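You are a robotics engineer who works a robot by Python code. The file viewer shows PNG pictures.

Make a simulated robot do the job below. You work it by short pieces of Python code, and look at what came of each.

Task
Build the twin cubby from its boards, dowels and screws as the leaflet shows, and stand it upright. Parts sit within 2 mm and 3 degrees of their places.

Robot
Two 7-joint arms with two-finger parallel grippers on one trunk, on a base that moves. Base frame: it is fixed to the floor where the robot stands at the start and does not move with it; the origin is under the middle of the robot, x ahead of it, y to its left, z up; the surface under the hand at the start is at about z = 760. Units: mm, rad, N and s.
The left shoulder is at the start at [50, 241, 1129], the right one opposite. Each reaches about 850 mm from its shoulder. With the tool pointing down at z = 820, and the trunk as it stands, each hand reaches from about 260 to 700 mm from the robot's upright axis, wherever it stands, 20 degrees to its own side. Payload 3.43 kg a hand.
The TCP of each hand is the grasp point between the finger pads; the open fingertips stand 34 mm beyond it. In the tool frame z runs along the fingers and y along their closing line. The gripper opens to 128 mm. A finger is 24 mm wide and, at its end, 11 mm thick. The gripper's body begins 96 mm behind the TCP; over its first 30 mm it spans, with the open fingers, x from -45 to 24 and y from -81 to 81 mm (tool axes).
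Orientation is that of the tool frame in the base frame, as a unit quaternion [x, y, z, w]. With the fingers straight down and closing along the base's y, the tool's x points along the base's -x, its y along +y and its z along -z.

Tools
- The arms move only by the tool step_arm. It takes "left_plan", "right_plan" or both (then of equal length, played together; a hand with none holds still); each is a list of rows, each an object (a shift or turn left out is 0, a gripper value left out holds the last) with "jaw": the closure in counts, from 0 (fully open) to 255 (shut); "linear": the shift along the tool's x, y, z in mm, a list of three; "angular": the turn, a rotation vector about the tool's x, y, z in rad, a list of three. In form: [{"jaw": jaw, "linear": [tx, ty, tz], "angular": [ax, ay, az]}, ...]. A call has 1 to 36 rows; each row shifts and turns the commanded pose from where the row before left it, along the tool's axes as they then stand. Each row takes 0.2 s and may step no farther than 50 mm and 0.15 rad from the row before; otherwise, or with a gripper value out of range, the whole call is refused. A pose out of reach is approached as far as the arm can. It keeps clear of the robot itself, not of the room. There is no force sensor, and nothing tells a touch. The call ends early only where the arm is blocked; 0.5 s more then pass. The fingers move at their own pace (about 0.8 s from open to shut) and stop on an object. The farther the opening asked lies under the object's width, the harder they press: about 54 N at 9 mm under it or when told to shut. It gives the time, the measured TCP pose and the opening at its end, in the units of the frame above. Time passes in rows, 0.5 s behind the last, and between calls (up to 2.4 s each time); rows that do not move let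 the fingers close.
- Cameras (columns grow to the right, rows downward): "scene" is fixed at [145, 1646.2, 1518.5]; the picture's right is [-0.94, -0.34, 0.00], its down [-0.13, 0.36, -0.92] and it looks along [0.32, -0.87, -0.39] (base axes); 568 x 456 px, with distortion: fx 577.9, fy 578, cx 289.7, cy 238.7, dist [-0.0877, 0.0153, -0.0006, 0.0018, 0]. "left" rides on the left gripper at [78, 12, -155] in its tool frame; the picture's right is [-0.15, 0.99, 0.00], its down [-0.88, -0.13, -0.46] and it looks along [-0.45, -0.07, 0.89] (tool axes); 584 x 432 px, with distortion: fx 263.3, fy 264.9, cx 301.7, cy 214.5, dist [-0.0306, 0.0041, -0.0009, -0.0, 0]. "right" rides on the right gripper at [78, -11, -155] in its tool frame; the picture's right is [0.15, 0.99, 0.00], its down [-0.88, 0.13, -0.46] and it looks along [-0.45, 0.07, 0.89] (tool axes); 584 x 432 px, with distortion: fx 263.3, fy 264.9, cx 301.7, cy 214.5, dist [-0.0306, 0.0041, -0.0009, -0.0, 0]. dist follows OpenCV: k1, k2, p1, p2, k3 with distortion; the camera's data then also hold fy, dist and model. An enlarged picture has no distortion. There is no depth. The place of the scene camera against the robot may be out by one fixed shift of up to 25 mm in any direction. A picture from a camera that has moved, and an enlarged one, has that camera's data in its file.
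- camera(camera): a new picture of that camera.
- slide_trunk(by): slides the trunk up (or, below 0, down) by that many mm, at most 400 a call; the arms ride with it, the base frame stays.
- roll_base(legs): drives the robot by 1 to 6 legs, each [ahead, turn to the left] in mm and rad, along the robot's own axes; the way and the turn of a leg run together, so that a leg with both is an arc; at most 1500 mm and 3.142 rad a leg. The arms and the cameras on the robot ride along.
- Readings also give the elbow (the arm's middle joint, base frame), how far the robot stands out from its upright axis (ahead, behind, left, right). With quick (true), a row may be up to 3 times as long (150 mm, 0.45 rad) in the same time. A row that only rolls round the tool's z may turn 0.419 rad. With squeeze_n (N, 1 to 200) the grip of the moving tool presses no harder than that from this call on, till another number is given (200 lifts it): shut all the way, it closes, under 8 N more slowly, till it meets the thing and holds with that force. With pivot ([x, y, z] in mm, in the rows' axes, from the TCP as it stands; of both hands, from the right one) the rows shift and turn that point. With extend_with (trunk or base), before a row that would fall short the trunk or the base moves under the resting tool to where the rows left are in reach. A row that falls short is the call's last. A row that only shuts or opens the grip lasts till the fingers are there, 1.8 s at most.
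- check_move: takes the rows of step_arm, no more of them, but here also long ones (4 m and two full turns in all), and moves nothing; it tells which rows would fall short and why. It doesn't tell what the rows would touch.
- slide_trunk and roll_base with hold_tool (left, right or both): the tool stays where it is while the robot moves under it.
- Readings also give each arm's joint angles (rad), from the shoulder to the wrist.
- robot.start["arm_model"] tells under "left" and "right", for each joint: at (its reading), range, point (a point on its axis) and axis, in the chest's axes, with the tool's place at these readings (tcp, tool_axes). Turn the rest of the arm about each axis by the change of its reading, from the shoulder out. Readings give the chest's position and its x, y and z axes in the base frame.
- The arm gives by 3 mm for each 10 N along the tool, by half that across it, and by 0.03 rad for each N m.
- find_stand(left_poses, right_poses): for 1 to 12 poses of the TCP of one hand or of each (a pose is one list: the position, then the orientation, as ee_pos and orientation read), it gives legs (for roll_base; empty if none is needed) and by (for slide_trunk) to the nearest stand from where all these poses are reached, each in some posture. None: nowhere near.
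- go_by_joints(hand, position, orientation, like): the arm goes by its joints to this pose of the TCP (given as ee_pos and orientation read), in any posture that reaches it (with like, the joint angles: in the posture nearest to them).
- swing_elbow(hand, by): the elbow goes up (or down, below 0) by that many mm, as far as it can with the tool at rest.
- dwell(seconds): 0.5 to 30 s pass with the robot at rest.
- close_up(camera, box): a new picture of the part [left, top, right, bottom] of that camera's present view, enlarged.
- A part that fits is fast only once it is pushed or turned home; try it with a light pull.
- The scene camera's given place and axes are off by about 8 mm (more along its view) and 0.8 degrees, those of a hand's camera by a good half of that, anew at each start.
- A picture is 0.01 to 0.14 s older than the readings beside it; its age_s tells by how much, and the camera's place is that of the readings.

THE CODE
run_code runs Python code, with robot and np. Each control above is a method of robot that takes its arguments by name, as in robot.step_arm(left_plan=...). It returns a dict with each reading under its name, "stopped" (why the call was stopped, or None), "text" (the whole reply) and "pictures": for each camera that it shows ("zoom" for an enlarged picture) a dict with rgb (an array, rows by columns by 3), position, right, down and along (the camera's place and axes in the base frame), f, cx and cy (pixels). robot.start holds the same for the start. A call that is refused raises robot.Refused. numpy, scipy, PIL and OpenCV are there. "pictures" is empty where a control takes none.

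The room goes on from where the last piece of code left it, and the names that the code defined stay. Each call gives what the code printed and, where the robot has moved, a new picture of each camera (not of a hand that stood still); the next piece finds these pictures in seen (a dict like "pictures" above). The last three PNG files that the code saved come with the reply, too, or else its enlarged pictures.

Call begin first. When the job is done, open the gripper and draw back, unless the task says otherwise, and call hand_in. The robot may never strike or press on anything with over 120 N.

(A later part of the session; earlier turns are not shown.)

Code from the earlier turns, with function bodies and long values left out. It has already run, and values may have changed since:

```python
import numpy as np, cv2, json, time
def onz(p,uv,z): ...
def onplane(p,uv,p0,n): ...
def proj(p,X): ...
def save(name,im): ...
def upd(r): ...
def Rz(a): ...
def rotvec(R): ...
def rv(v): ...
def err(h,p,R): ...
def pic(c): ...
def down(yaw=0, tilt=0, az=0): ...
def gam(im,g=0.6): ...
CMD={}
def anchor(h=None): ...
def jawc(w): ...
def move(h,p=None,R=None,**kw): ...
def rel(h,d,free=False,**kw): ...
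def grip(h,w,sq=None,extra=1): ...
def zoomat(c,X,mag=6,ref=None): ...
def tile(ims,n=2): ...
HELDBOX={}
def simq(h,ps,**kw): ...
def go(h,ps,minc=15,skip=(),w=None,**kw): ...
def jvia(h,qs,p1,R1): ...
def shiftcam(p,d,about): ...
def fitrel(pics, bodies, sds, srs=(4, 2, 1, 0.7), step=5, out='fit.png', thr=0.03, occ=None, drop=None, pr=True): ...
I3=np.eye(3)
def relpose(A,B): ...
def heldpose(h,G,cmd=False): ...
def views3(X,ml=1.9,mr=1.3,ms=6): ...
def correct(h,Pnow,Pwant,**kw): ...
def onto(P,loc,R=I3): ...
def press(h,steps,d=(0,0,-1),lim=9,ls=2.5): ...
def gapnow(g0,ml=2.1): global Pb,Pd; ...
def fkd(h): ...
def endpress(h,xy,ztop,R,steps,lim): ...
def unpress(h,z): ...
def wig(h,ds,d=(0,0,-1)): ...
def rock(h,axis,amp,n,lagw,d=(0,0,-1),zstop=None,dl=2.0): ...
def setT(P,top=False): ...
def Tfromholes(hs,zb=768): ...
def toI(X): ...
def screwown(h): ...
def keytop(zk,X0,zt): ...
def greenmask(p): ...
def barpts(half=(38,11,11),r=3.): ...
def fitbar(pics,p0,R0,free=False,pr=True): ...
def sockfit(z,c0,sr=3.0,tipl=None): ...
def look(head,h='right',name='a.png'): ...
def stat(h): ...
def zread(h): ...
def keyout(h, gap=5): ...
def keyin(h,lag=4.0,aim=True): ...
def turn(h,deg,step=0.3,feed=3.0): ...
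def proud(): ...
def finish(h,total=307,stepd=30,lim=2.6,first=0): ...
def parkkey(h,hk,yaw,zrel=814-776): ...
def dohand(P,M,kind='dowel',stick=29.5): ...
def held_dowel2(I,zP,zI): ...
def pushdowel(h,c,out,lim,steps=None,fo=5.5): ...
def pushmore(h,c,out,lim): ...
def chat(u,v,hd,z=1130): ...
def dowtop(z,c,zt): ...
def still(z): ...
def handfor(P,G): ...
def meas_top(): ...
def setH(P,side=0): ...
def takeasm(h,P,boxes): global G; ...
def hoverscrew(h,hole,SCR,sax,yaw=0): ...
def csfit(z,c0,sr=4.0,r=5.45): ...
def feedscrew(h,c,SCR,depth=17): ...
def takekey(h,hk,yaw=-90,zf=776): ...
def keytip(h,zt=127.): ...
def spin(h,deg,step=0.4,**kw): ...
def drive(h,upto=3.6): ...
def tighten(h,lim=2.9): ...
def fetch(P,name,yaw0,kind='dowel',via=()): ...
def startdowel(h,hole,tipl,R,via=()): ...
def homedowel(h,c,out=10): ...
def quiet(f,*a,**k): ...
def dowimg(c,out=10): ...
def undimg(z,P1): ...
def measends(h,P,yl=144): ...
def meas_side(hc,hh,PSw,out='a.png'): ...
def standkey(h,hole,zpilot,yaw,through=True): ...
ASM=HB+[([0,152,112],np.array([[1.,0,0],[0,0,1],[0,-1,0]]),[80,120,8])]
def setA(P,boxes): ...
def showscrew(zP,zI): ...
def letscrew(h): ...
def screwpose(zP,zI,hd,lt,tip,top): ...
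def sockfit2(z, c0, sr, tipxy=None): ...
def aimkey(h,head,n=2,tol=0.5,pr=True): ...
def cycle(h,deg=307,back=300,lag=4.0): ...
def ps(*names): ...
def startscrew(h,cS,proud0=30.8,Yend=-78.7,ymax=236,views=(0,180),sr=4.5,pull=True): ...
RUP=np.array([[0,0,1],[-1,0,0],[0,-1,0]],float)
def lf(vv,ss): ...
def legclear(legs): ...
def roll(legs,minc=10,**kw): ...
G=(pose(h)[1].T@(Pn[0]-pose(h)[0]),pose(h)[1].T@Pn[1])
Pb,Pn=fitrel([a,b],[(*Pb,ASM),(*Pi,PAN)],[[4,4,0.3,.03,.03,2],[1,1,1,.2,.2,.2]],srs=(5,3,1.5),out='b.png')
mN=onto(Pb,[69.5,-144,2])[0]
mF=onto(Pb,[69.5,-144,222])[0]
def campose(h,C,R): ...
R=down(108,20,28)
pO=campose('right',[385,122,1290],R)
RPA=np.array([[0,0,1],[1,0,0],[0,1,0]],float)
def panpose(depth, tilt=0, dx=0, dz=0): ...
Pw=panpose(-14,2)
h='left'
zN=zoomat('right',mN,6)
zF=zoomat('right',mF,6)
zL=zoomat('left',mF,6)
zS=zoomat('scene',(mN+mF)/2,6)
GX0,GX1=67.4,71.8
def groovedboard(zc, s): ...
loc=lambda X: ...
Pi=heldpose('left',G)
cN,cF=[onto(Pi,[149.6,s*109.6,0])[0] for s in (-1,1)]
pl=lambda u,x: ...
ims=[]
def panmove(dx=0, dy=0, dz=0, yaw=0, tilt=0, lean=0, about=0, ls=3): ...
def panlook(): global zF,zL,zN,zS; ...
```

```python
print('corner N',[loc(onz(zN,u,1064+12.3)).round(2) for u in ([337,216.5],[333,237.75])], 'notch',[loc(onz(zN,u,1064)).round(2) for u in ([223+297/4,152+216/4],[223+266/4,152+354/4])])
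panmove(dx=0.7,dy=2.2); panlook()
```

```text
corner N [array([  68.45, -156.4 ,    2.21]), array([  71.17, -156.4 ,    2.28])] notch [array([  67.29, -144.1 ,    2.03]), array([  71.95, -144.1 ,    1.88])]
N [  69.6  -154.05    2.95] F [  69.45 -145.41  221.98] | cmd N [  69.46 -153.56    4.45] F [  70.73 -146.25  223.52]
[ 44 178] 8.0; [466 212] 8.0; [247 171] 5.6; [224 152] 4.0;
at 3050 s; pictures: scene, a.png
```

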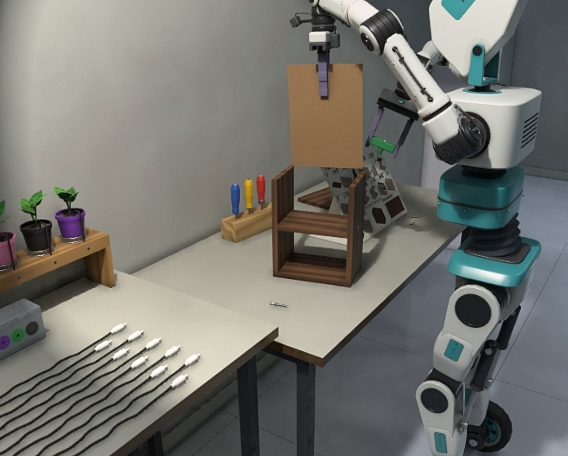

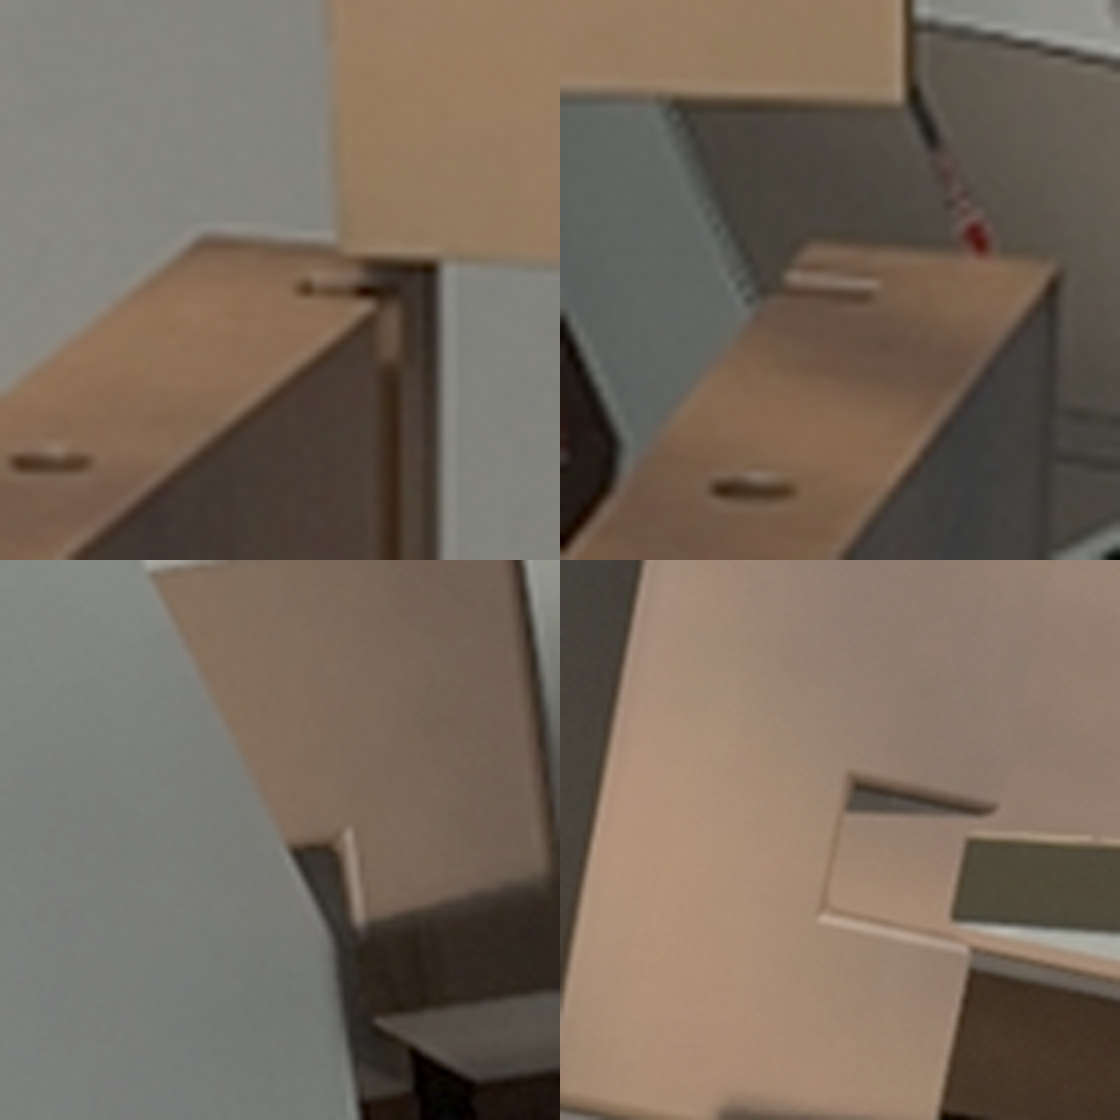

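```python
panmove(dx=0.25,dy=5,ls=1.5); panlook(); print(err('left',*CMD['left']))
```

```text
N [  70.49 -148.94    2.22] F [  70.34 -140.31  221.25] | cmd N [  69.71 -148.56    4.45] F [  70.98 -141.25  223.52]
[ 44 178] 8.0; [466 212] 8.0; [245 173] 5.6; [224 152] 4.0; (array([0.56, 0.46, 0.23]), array([ 0.17, -0.31, -0.37]))
at 3052 s; pictures: scene, left, a.png
```

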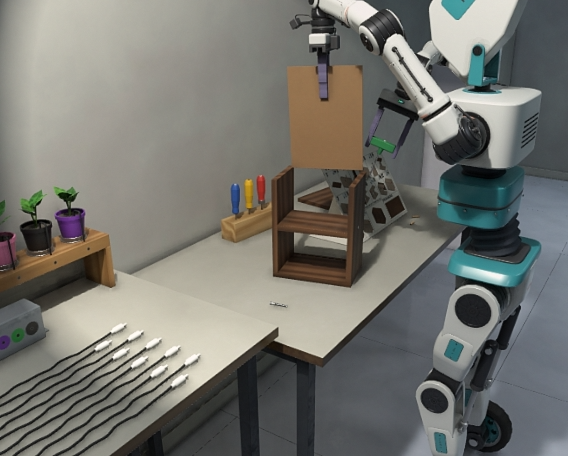

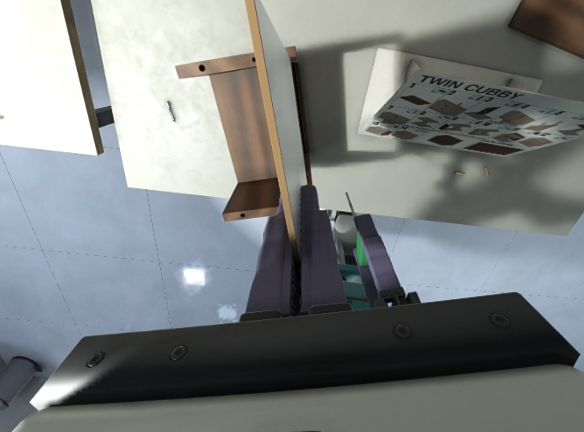

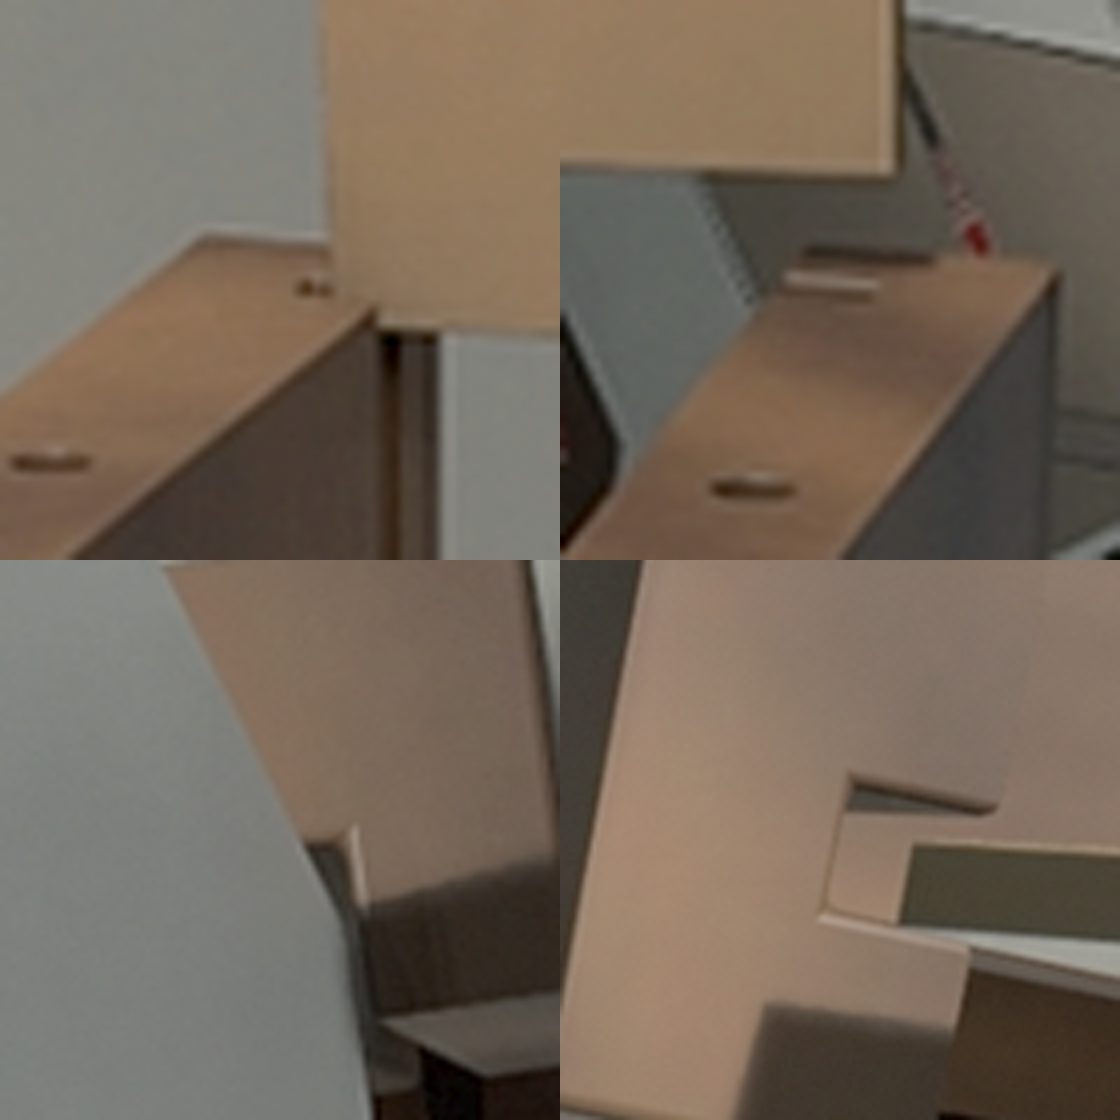

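```python
panmove(dz=3.0,dy=1,yaw=0.2,about=1,ls=1.5); panmove(tilt=-0.8,about=1,ls=2); panlook(); print(err('left',*CMD['left']))
```

```text
N [  68.53 -149.04    4.15] F [  70.14 -140.41  223.18] | cmd N [  68.94 -147.56    7.45] F [  70.98 -140.25  226.52]
N [  68.47 -145.44    3.86] F [  70.08 -139.43  222.97] | cmd N [  68.94 -144.5     7.37] F [  70.98 -140.25  226.52]
[ 44 178] 8.0; [466 212] 8.0; [243 175] 5.6; [224 153] 4.0; (array([ 1.76, -1.25, -0.12]), array([ 0.33, -0.39, -0.12]))
at 3054 s; pictures: scene, a.png
```

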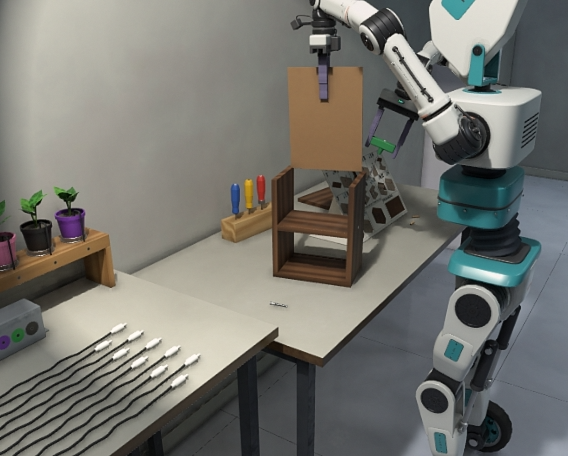

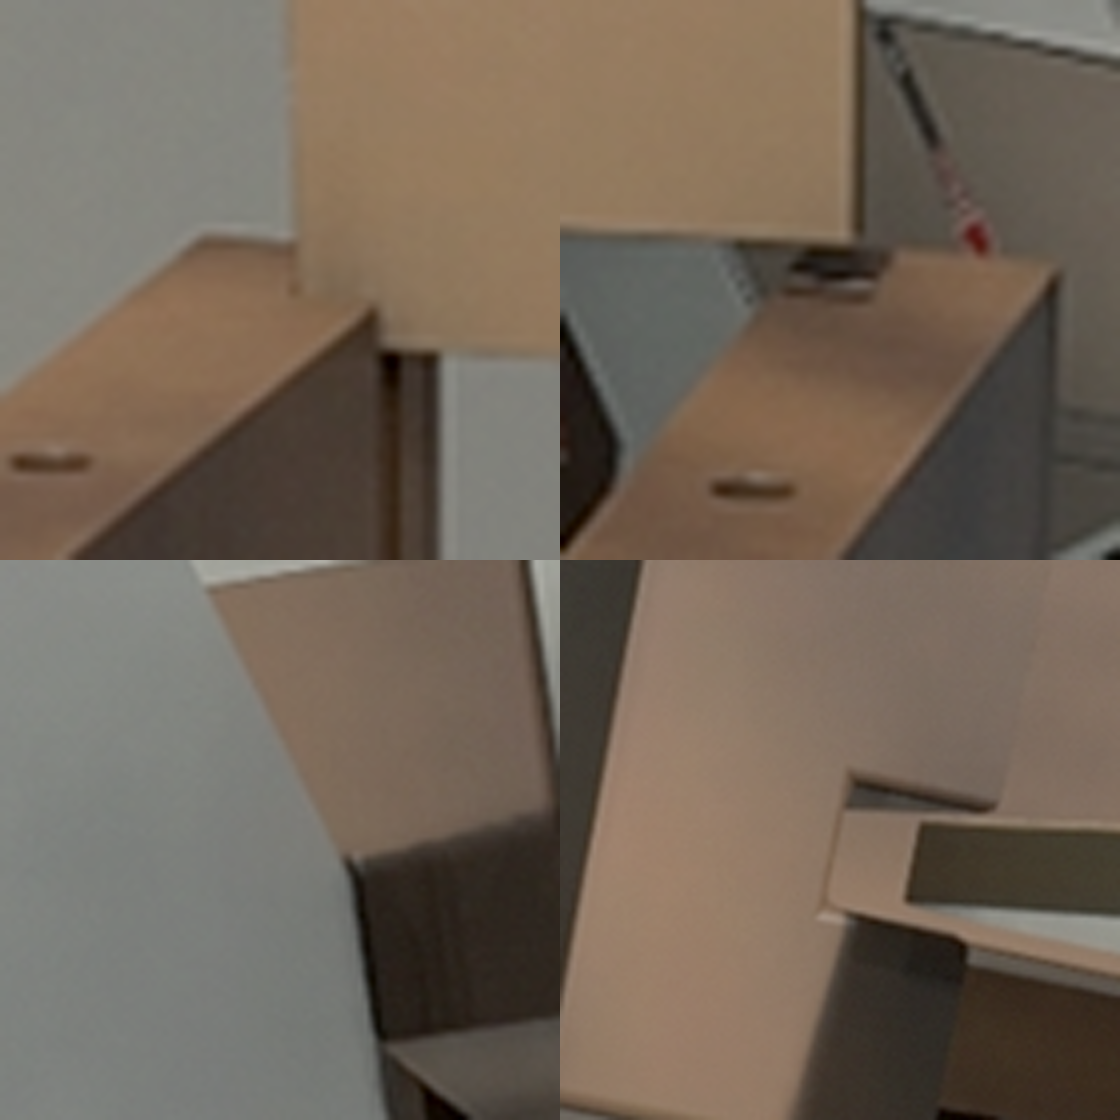

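```python
panmove(tilt=-1.0,about=1,dy=1.5,ls=1.5); panmove(dy=6,dz=-2,ls=2); panlook(); print(err('left',*CMD['left']))
```

```text
N [  68.66 -141.03    4.65] F [  69.83 -138.51  223.83] | cmd N [  68.94 -139.17    7.33] F [  70.98 -138.75  226.52]
N [  70.65 -134.29    4.08] F [  71.38 -132.64  223.27] | cmd N [  68.94 -133.17    5.33] F [  70.98 -132.75  224.52]
[ 44 178] 8.0; [466 212] 8.0; [245 173] 5.6; [223 153] 4.0; (array([-0.02, -0.74, -0.49]), array([ 0.39, -0.1 , -0.11]))
at 3056 s; pictures: scene, left, a.png
```

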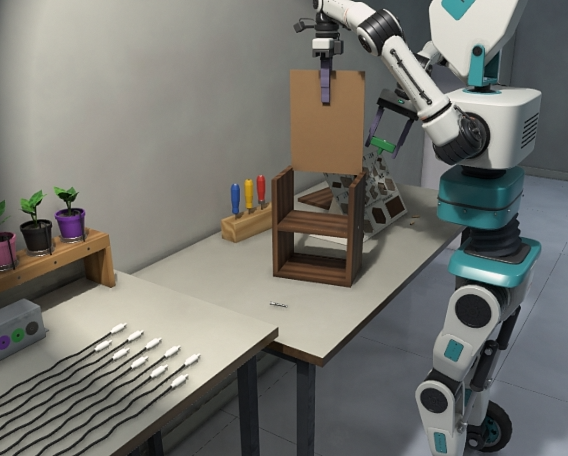

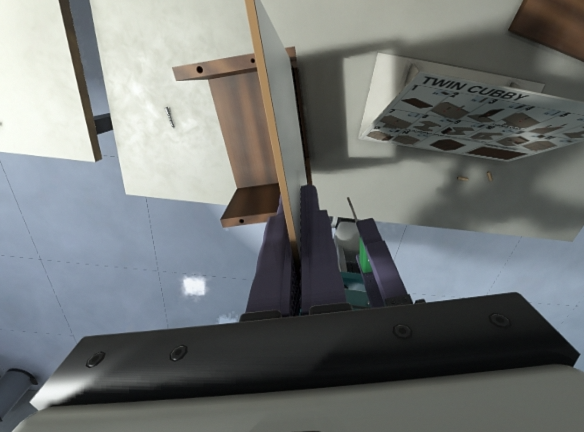

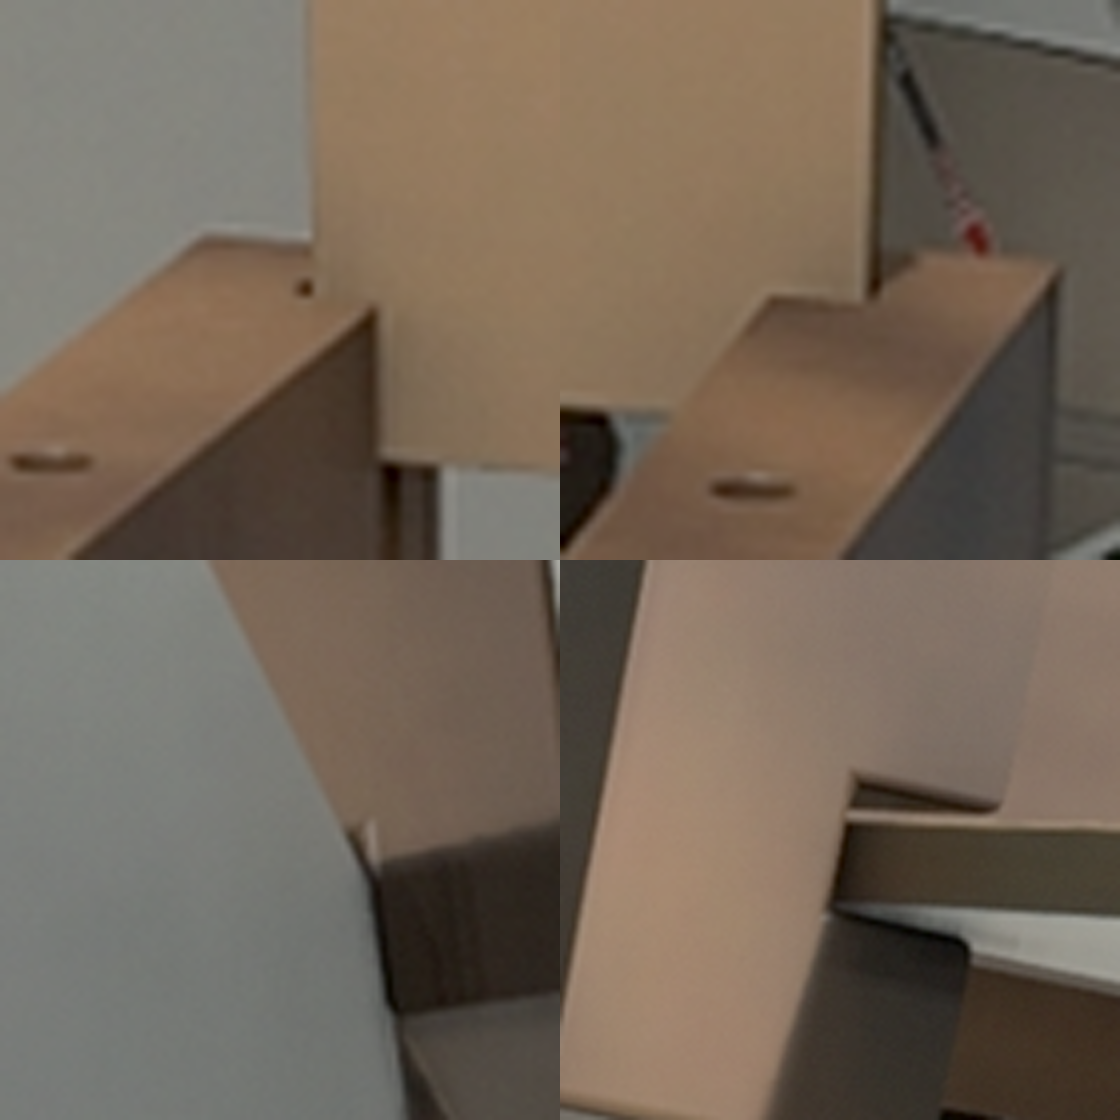

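```python
h='left'; HELDBOX[h]=[]
panmove(tilt=-0.2,dx=-0.2,dz=-0.3)
simq(h,[(CMD[h][0]-[0,0,283],CMD[h][1])],w=3)
for d in (15,25,30,30,20,15):
    panmove(dy=d,ls=5); e,a=err(h,*CMD[h]); print('   lag %.1f'%(-e[2]),a)
    if -e[2]>3: break
save('a.png',tile([zoomat('scene',onto(Pb,[0,0,112])[0]+[0,0,130],1.7)['rgb'],pic('right')['rgb']]))
```

```text
N [  69.25 -133.82    5.07] F [  70.41 -133.5   224.27] | cmd N [  68.74 -132.79    5.03] F [  70.78 -133.13  224.22]
sim ikerr 0.0 clear 47 other hand margin 0.62 min|j6| 1.38 end q [ 1.87  0.5  -1.89  1.65 -1.32  1.38  1.35]
N [  68.72 -117.3     4.27] F [  69.89 -117.42  223.47] | cmd N [  68.74 -117.79    5.03] F [  70.78 -118.13  224.22]
   lag -0.6 [ 0.36  0.04 -0.23]
N [ 70.32 -93.6    2.83] F [ 71.04 -93.72 222.03] | cmd N [ 68.74 -92.79   5.03] F [ 70.78 -93.13 224.22]
   lag 0.7 [ 0.24  0.01 -0.34]
N [ 70.78 -64.69   4.71] F [ 71.51 -64.82 223.91] | cmd N [ 68.74 -62.79   5.03] F [ 70.78 -63.13 224.22]
   lag 1.8 [ 0.13 -0.02 -0.34]
N [ 68.85 -35.3    3.76] F [ 69.57 -35.42 222.96] | cmd N [ 68.74 -32.79   5.03] F [ 70.78 -33.13 224.22]
   lag 2.4 [ 0.24  0.01 -0.34]
N [ 69.64 -12.89   3.03] F [ 70.37 -13.02 222.23] | cmd N [ 68.74 -12.79   5.03] F [ 70.78 -13.13 224.22]
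   lag -0.0 [ 0.13 -0.02 -0.34]
N [68.07  2.33  3.74] F [ 69.24   1.75 222.94] | cmd N [68.74  2.21  5.03] F [ 70.78   1.87 224.22]
   lag -0.0 [-0.23  0.   -0.23]
at 3066 s; pictures: scene, left, a.png
```

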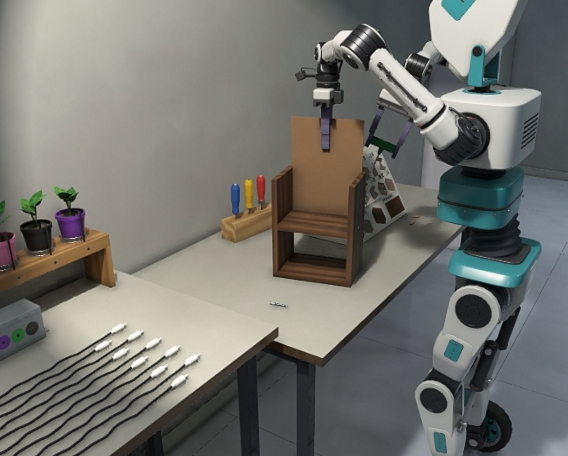

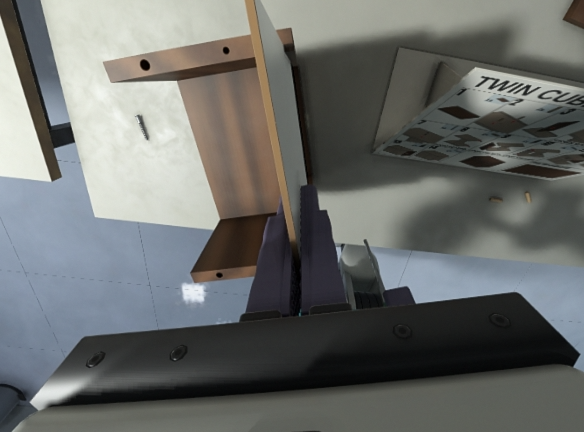

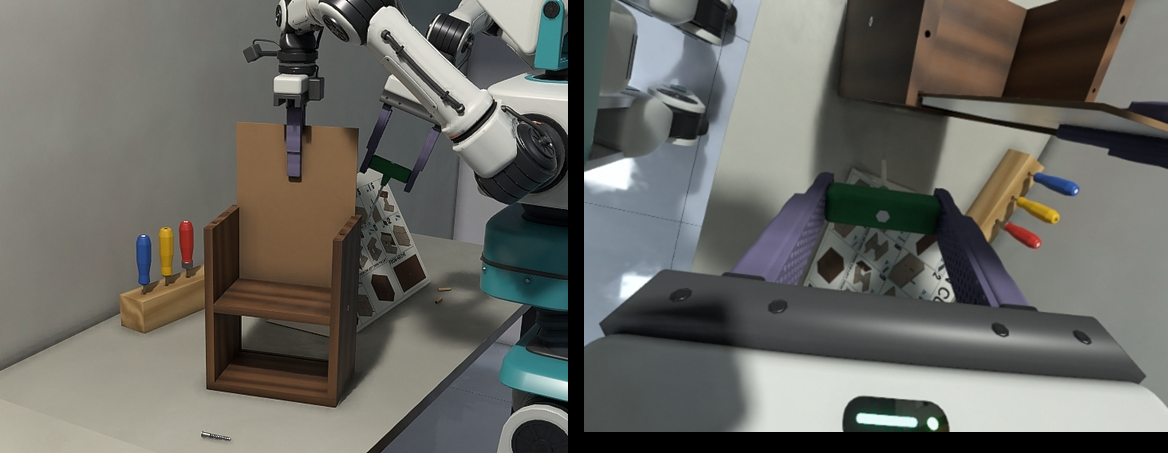

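```python
go('right',[(CMD['right'][0]+[-10,-70,10],CMD['right'][1])],verbose=False)
h='left'
for d in (35,35,35,25,7,4,3,3,2,2):
    panmove(dy=d,ls=5 if d>10 else 2); e,a=err(h,*CMD[h]); print('   lag %.1f'%(-e[2]),a)
    if -e[2]>3.2: break
z=zoomat('scene',mN+[0,0,0],6); z2=zoomat('scene',onto(Pb,[69,144,112])[0],5)
save('a.png',tile([gam(z['rgb'],.7),gam(z2['rgb'],0.6)]))
```

```text
sim ikerr 0.0 clear 74 other hand margin 0.24 min|j6| 1.42 end q [ 2.14  0.62 -1.52  2.27 -1.3   1.42 -0.2 ]
N [70.03 38.12  2.91] F [ 70.76  37.56 222.11] | cmd N [68.74 37.21  5.03] F [ 70.78  36.87 224.22]
   lag -0.8 [ 0.21  0.12 -0.34]
N [69.32 70.61  1.41] F [ 70.48  70.48 220.61] | cmd N [68.74 72.21  5.03] F [ 70.78  71.87 224.22]
   lag 1.5 [-0.09 -0.08 -0.23]
N [ 68.27 107.81   3.34] F [ 69.44 107.68 222.54] | cmd N [ 68.74 107.21   5.03] F [ 70.78 106.87 224.22]
   lag -0.7 [-0.09 -0.08 -0.23]
N [ 68.67 133.43   3.72] F [ 69.84 132.86 222.92] | cmd N [ 68.74 132.21   5.03] F [ 70.78 131.87 224.22]
   lag -1.1 [-0.01  0.06 -0.23]
N [ 69.67 137.74   4.19] F [ 70.83 136.74 223.39] | cmd N [ 68.74 139.21   5.03] F [ 70.78 138.87 224.22]
   lag 1.8 [ 0.07  0.2  -0.23]
N [ 69.52 142.64   2.29] F [ 70.68 141.64 221.49] | cmd N [ 68.74 143.21   5.03] F [ 70.78 142.87 224.22]
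   lag 0.9 [ 0.07  0.2  -0.23]
N [ 70.06 146.83   3.78] F [ 71.66 146.26 222.97] | cmd N [ 68.74 146.21   5.03] F [ 70.78 145.87 224.22]
   lag -0.5 [-0.01  0.06 -0.11]
N [ 69.36 148.54   4.39] F [ 70.96 147.54 223.59] | cmd N [ 68.74 149.21   5.03] F [ 70.78 148.87 224.22]
   lag 1.0 [ 0.07  0.2  -0.11]
N [ 69.46 150.52   4.  ] F [ 71.06 149.96 223.19] | cmd N [ 68.74 151.21   5.03] F [ 70.78 150.87 224.22]
   lag 0.8 [ 0.1   0.09 -0.11]
N [ 69.06 151.14   4.  ] F [ 70.66 150.14 223.19] | cmd N [ 68.74 153.21   5.03] F [ 70.78 152.87 224.22]
   lag 2.4 [-0.04  0.17 -0.11]
at 3078 s; pictures: scene, right, left, a.png
```

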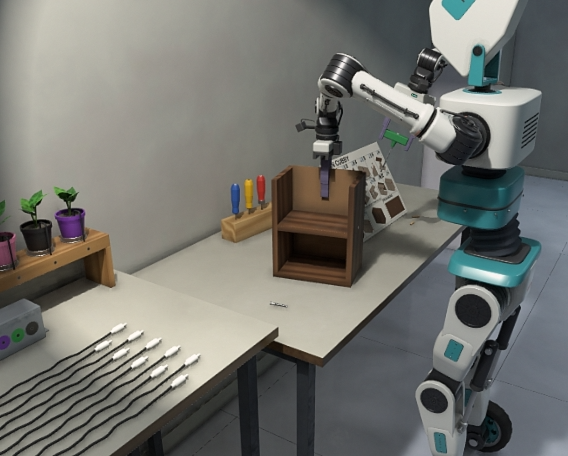

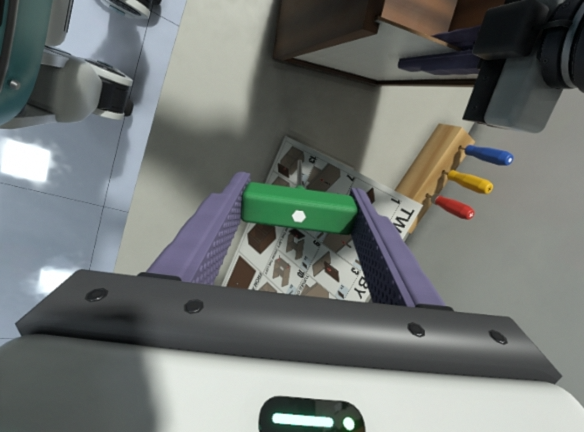

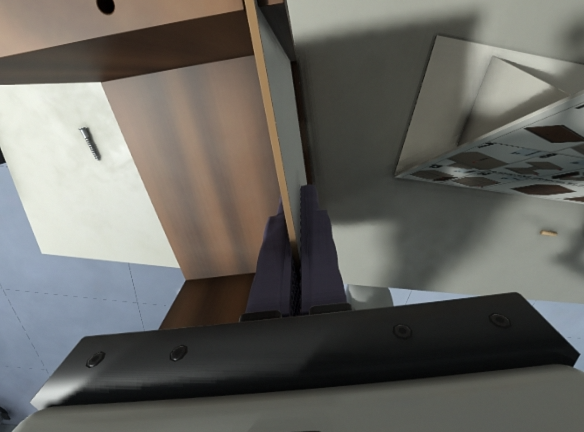

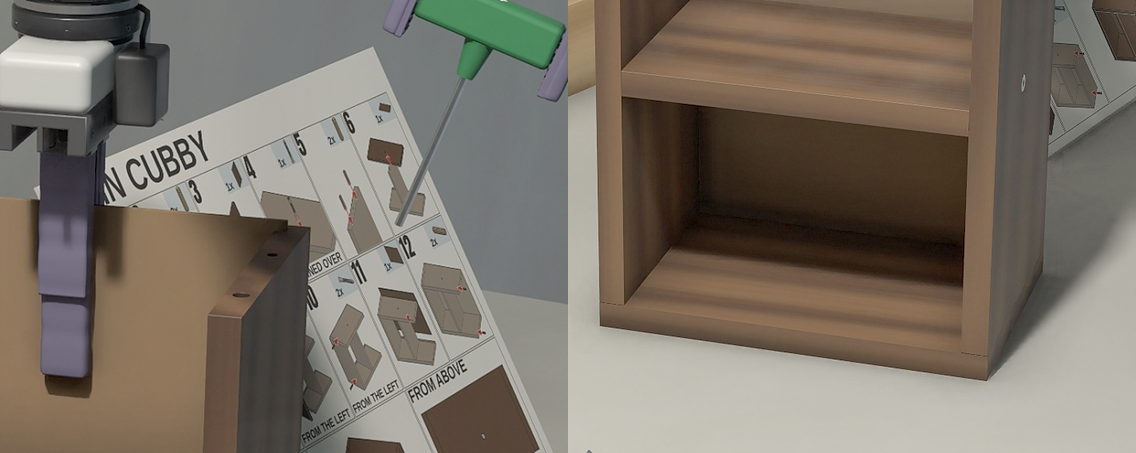

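```python
h='left'
panmove(dy=2.5,ls=2); print(err(h,*CMD[h]))
panmove(dy=-4,ls=2)
grip(h,40,200,2); anchor(h); rel(h,[0,0,125],free=True,ls=25,verbose=False)
upd(robot.dwell(seconds=0.6))
RPAN=RPA
ASM5=ASM+[([69.6,0.4,112],RPA,[149.6,109.6,1.5])]
zS=zoomat('scene',(mN+mF)/2,6); ims=[]
for X in (mF,mN):
    u=proj(zS,X[None])[0].round().astype(int); hw=35; ims.append(cv2.resize(gam(zS['rgb'],0.7)[u[1]-hw:u[1]+hw,u[0]-hw:u[0]+hw],(560,560),interpolation=cv2.INTER_CUBIC))
save('a.png',tile(ims))
a=pic('left'); b=zoomat('scene',onto(Pb,[0,0,112])[0],2.5)
Pb=fitrel([a,b],[(*Pb,ASM5)],[[4,4,0.3,.03,.03,2]],srs=(5,3,1.5),out='b.png')[0]; ywA=np.degrees(rotvec(Pb[1]@RUP.T))[2]; print(Pb[0],ywA)
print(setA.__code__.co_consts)
```

```text
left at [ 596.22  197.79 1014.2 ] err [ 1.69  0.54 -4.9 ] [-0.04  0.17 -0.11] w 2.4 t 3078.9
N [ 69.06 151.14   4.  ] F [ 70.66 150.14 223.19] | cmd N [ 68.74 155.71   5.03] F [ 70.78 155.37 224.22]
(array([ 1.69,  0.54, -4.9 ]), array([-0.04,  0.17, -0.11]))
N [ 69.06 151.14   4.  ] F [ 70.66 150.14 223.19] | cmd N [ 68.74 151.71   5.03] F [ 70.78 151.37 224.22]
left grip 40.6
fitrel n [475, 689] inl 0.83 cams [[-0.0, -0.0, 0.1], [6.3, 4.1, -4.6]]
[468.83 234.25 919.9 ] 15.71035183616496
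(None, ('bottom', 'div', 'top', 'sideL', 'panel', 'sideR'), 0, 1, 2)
at 3083 s; pictures: scene, left, a.png, b.png
```

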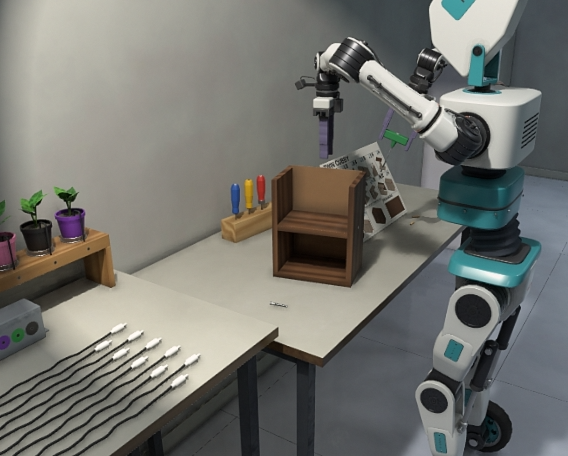

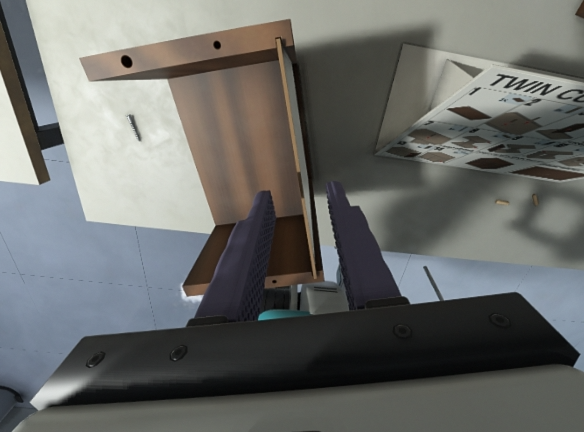

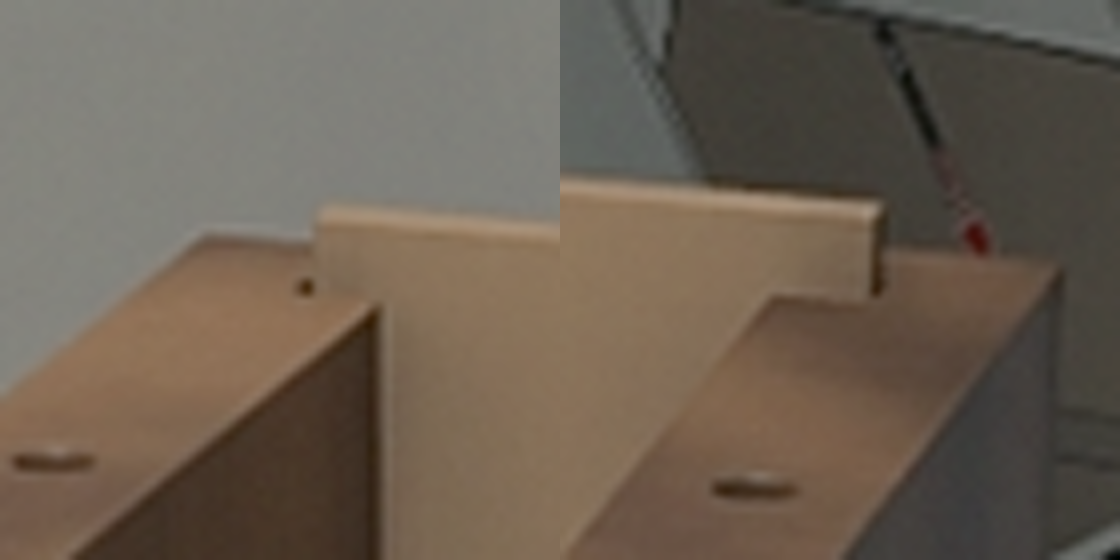

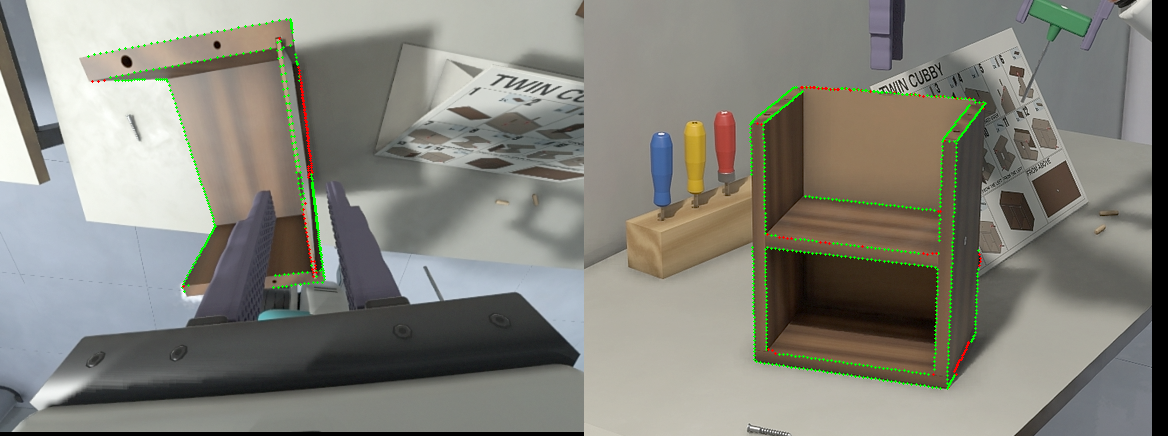

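```python
setA(Pb,ASM5)
go('right',[([450,-120,1200],down(50)),([480,-200,1220],down(0))],verbose=False)
h='left'; rel(h,[0,0,30],free=True,verbose=False)
roll([[-100,0]])
g1=onto(Pb,[3,-144+42,0])[0]; yw=ywA-90
go(h,[(np.r_[g1[:2],1160],down(yw))],w=50,jaw=jawc(50),verbose=False)
upd(robot.dwell(seconds=0.6))
a=pic('left'); b=zoomat('scene',onto(Pb,[0,0,112])[0],2.5)
Pb=fitrel([a,b],[(*Pb,ASM5)],[[4,4,0.3,.03,.03,2]],srs=(5,3,1.5),out='b.png')[0]; ywA=np.degrees(rotvec(Pb[1]@RUP.T))[2]; print(Pb[0],ywA); setA(Pb,ASM5)
g1=onto(Pb,[3,-144+42,0])[0]; yw=ywA-90
go(h,[(g1+[0,0,85],down(yw)),(g1,down(yw))],w=50,skip=('bottom',),ls=20)
grip(h,0,200,2); takeasm(h,Pb,ASM5)
```

```text
sim ikerr 0.0 clear 107 other hand margin 0.04 min|j6| 1.82 end q [ 2.21  1.03 -1.56  1.91 -1.05  1.97  0.99]
base [21.65 76.21  0.43] None
sim ikerr 0.0 clear 63 panel margin 0.28 min|j6| 1.73 end q [ 2.03  0.61 -1.64  1.66 -1.18  1.73 -0.24]
fitrel n [551, 696] inl 0.85 cams [[0.0, -0.0, 0.8], [1.0, 2.5, -5.3]]
[468.05 233.82 919.79] 15.944529296322957
sim ikerr 0.0 clear 53 panel margin 0.45 min|j6| 1.45 end q [ 1.84  0.65 -1.81  1.81 -1.38  1.45 -0.18]
left at [ 468.91  230.46 1022.3 ] err [-0.04  0.43 -0.51] [ 0.   0.  -0.3] w 50.7 t 3096.3
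left grip 15.7
at 3098 s; pictures: scene, right, left, b.png
```

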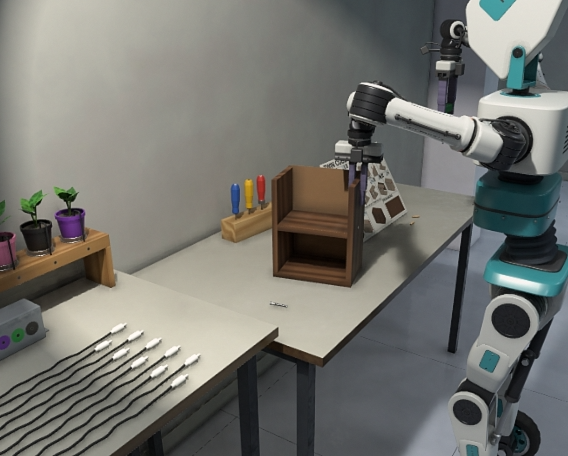

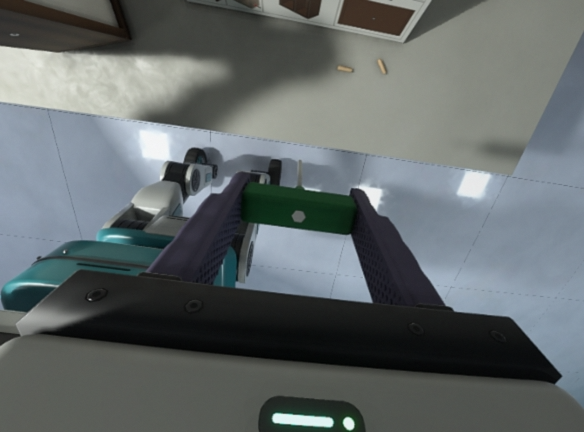

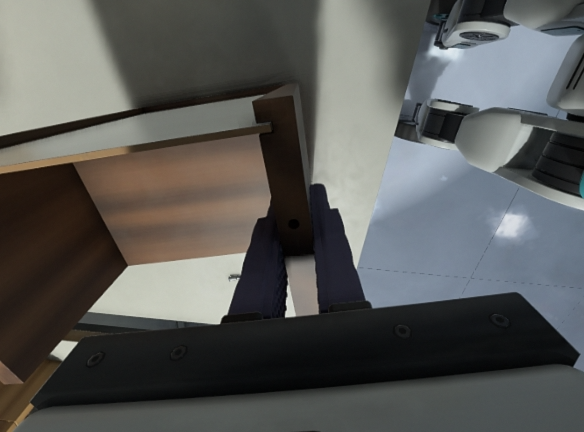

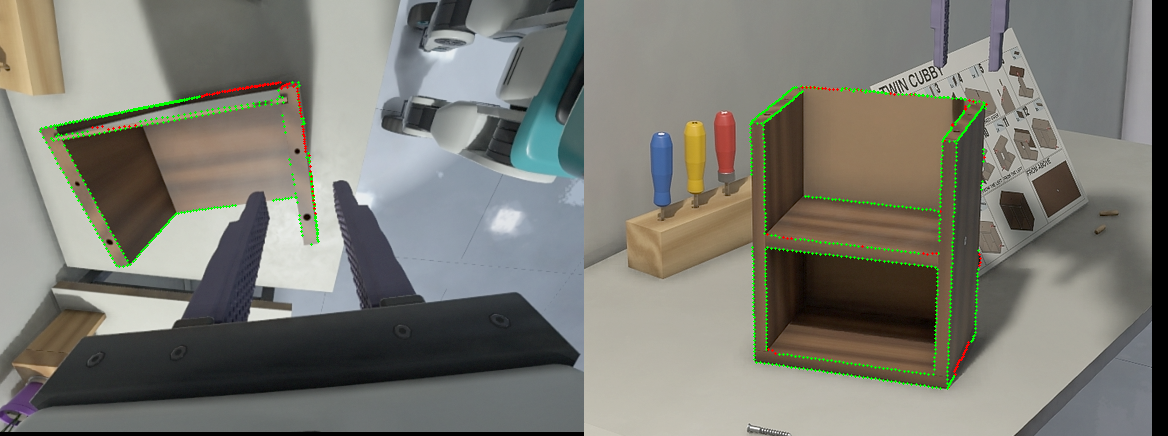

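```python
h='left'
z0=CMD[h][0][2]
for k in range(3): rel(h,[0,0,10],ls=4)
upd(robot.dwell(seconds=0.5))
Pw=(np.array([371,254,950.]),RUP)
go(h,[handfor(Pw,G)],w=16,as_=0.04,ls=10,free=False,minc=15)
rel(h,[0,0,-22],ls=8,verbose=False)
for k in range(8):
    move(h,CMD[h][0]-[0,0,2],None,ls=3,free=False,verbose=False); e,a=err(h,*CMD[h]); print('cmd %.1f at %.1f'%(CMD[h][0][2],zread(h)),a)
    if CMD[h][0][2]<z0-2.5: break
move(h,CMD[h][0]+[0,0,2.5],None,ls=3,free=False,verbose=False)
Pi=heldpose(h,G); grip(h,50,200,2); HELDBOX[h]=[]; anchor(h)
rel(h,[0,0,110],free=True,ls=25,verbose=False)
go(h,[([470,300,1200],down(-90))],w=50,verbose=False)
upd(robot.dwell(seconds=0.6))
P0=(np.r_[Pi[0][:2],920],RUP)
a=pic('left'); b=zoomat('scene',onto(P0,[0,0,112])[0],2.5)
Pb=fitrel([a,b],[(*P0,ASM5)],[[4,4,0.3,.03,.03,2]],srs=(6,3,1.5),out='b.png')[0]; ywA=np.degrees(rotvec(Pb[1]@RUP.T))[2]; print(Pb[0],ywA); setA(Pb,ASM5)
ps('dohand','handover','held_dowel2','hover','pushdowel','pushmore','unpress','takekey','keytip')
```

```text
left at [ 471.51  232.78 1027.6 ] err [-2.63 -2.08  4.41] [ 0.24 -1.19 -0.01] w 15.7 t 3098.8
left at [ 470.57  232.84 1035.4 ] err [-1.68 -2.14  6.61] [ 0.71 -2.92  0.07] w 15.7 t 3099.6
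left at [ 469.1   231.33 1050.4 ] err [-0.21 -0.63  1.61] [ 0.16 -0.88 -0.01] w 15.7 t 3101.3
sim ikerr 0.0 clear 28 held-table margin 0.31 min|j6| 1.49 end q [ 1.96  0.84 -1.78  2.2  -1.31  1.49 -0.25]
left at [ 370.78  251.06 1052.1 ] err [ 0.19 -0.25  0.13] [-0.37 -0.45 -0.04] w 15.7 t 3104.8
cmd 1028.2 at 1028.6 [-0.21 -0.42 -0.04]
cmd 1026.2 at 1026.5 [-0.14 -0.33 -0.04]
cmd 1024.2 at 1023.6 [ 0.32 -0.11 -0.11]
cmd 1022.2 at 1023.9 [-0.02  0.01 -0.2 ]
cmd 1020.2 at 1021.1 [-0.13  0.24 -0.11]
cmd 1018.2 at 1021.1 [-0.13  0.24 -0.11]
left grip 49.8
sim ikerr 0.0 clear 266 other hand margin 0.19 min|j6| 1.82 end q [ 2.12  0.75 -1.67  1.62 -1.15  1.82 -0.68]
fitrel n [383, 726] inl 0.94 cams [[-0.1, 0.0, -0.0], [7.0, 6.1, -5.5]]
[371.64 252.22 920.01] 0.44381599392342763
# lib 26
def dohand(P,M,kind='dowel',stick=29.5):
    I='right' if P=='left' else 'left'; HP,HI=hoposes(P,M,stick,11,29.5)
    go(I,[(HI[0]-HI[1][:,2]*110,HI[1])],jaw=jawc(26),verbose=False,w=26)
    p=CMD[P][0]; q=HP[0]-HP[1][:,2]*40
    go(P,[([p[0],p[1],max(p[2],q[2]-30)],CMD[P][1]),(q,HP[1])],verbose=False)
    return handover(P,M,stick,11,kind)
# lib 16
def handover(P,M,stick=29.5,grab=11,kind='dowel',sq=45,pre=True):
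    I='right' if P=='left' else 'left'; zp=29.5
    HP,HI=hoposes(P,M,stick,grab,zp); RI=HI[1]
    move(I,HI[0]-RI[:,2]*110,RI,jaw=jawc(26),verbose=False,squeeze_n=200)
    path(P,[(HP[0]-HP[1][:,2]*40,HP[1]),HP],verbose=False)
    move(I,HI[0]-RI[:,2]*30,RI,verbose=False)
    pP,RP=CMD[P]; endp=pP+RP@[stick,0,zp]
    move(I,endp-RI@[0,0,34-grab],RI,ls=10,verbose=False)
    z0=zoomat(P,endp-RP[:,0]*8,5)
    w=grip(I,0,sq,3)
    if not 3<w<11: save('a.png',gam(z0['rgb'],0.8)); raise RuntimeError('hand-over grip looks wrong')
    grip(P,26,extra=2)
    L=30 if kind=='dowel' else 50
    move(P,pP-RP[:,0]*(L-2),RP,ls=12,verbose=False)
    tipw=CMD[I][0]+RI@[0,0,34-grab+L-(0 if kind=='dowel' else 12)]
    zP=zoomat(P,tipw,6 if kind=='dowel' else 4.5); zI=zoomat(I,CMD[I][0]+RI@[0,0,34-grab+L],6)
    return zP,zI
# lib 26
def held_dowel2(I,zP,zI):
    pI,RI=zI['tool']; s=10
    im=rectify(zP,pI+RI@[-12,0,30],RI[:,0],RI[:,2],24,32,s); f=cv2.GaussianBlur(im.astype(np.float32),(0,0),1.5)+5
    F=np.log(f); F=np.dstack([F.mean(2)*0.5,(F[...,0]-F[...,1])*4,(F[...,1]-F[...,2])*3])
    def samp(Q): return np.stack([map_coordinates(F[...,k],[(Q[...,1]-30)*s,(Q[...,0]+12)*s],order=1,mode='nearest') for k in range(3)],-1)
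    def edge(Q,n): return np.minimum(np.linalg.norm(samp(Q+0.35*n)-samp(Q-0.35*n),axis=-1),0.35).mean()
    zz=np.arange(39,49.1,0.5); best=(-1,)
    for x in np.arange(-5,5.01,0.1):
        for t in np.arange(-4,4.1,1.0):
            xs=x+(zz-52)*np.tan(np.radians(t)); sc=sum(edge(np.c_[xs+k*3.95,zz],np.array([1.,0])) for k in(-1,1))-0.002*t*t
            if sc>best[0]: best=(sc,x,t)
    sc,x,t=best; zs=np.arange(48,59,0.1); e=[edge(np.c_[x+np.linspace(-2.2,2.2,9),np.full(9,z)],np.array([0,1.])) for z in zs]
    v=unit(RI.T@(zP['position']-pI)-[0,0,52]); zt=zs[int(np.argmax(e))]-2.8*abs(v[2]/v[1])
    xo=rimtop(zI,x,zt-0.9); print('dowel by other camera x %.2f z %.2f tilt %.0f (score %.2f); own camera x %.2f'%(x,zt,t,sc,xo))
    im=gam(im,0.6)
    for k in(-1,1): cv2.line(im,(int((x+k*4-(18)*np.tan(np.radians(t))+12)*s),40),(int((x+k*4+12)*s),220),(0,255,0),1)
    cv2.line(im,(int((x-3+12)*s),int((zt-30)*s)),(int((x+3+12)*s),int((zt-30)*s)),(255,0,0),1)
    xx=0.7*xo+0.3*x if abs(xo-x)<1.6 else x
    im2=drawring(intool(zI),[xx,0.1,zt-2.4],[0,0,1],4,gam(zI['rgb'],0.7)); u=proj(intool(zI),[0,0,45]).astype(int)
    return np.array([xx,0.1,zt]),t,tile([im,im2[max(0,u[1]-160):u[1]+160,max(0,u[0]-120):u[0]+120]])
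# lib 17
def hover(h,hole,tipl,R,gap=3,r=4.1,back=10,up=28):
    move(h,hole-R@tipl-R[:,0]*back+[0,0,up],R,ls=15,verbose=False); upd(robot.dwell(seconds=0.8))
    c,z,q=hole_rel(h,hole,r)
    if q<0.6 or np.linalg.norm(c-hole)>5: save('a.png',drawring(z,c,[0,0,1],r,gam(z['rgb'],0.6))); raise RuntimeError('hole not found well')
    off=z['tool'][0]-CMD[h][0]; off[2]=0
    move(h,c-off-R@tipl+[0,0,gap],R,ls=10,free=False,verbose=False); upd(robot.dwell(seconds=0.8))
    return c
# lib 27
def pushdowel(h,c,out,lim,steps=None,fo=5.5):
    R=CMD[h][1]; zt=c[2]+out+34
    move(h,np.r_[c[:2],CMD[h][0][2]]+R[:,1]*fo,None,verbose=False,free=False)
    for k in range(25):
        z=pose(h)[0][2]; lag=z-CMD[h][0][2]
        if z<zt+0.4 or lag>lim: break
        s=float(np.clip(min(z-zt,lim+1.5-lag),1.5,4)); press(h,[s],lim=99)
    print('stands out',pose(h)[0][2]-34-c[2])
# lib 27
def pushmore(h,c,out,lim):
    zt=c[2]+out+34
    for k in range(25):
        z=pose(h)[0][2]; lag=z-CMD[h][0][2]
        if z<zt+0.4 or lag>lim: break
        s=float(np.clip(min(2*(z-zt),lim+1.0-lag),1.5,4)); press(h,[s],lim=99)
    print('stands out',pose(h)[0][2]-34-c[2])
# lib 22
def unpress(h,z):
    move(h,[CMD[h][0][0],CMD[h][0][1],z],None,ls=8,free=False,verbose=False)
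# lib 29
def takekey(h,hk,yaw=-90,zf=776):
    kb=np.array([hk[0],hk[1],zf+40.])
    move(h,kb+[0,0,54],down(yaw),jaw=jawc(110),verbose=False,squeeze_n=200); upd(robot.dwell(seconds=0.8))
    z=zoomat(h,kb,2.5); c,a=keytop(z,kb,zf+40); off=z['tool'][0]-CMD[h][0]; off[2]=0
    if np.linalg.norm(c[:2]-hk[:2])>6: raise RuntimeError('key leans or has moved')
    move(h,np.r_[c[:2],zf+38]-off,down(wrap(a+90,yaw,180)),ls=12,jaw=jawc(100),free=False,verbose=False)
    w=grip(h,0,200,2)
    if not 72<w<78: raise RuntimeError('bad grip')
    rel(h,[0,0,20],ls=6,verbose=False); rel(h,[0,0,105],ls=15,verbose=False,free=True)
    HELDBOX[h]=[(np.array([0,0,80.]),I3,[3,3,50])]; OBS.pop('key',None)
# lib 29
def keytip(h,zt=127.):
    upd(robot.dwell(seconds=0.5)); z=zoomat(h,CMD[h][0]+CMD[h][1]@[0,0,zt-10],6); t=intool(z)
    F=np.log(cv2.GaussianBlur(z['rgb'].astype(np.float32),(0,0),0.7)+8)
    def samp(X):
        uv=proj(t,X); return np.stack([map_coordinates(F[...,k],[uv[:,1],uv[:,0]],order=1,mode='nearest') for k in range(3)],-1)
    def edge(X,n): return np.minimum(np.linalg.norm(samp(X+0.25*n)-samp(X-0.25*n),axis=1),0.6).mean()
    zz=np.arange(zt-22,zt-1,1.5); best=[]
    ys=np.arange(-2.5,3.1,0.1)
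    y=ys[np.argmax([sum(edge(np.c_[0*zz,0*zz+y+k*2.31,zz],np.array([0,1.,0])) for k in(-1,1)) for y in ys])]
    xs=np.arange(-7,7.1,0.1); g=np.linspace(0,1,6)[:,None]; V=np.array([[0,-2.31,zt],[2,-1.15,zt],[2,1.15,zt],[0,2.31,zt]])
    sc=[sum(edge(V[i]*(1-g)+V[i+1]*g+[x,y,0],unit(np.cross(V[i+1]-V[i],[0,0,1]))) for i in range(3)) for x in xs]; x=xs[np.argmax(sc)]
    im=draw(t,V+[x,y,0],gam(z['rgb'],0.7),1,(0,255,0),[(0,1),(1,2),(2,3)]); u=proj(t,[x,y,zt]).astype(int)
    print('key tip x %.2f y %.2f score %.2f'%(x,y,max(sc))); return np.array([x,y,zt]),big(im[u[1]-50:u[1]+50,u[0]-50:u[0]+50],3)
at 3116 s; pictures: scene, left, b.png
```

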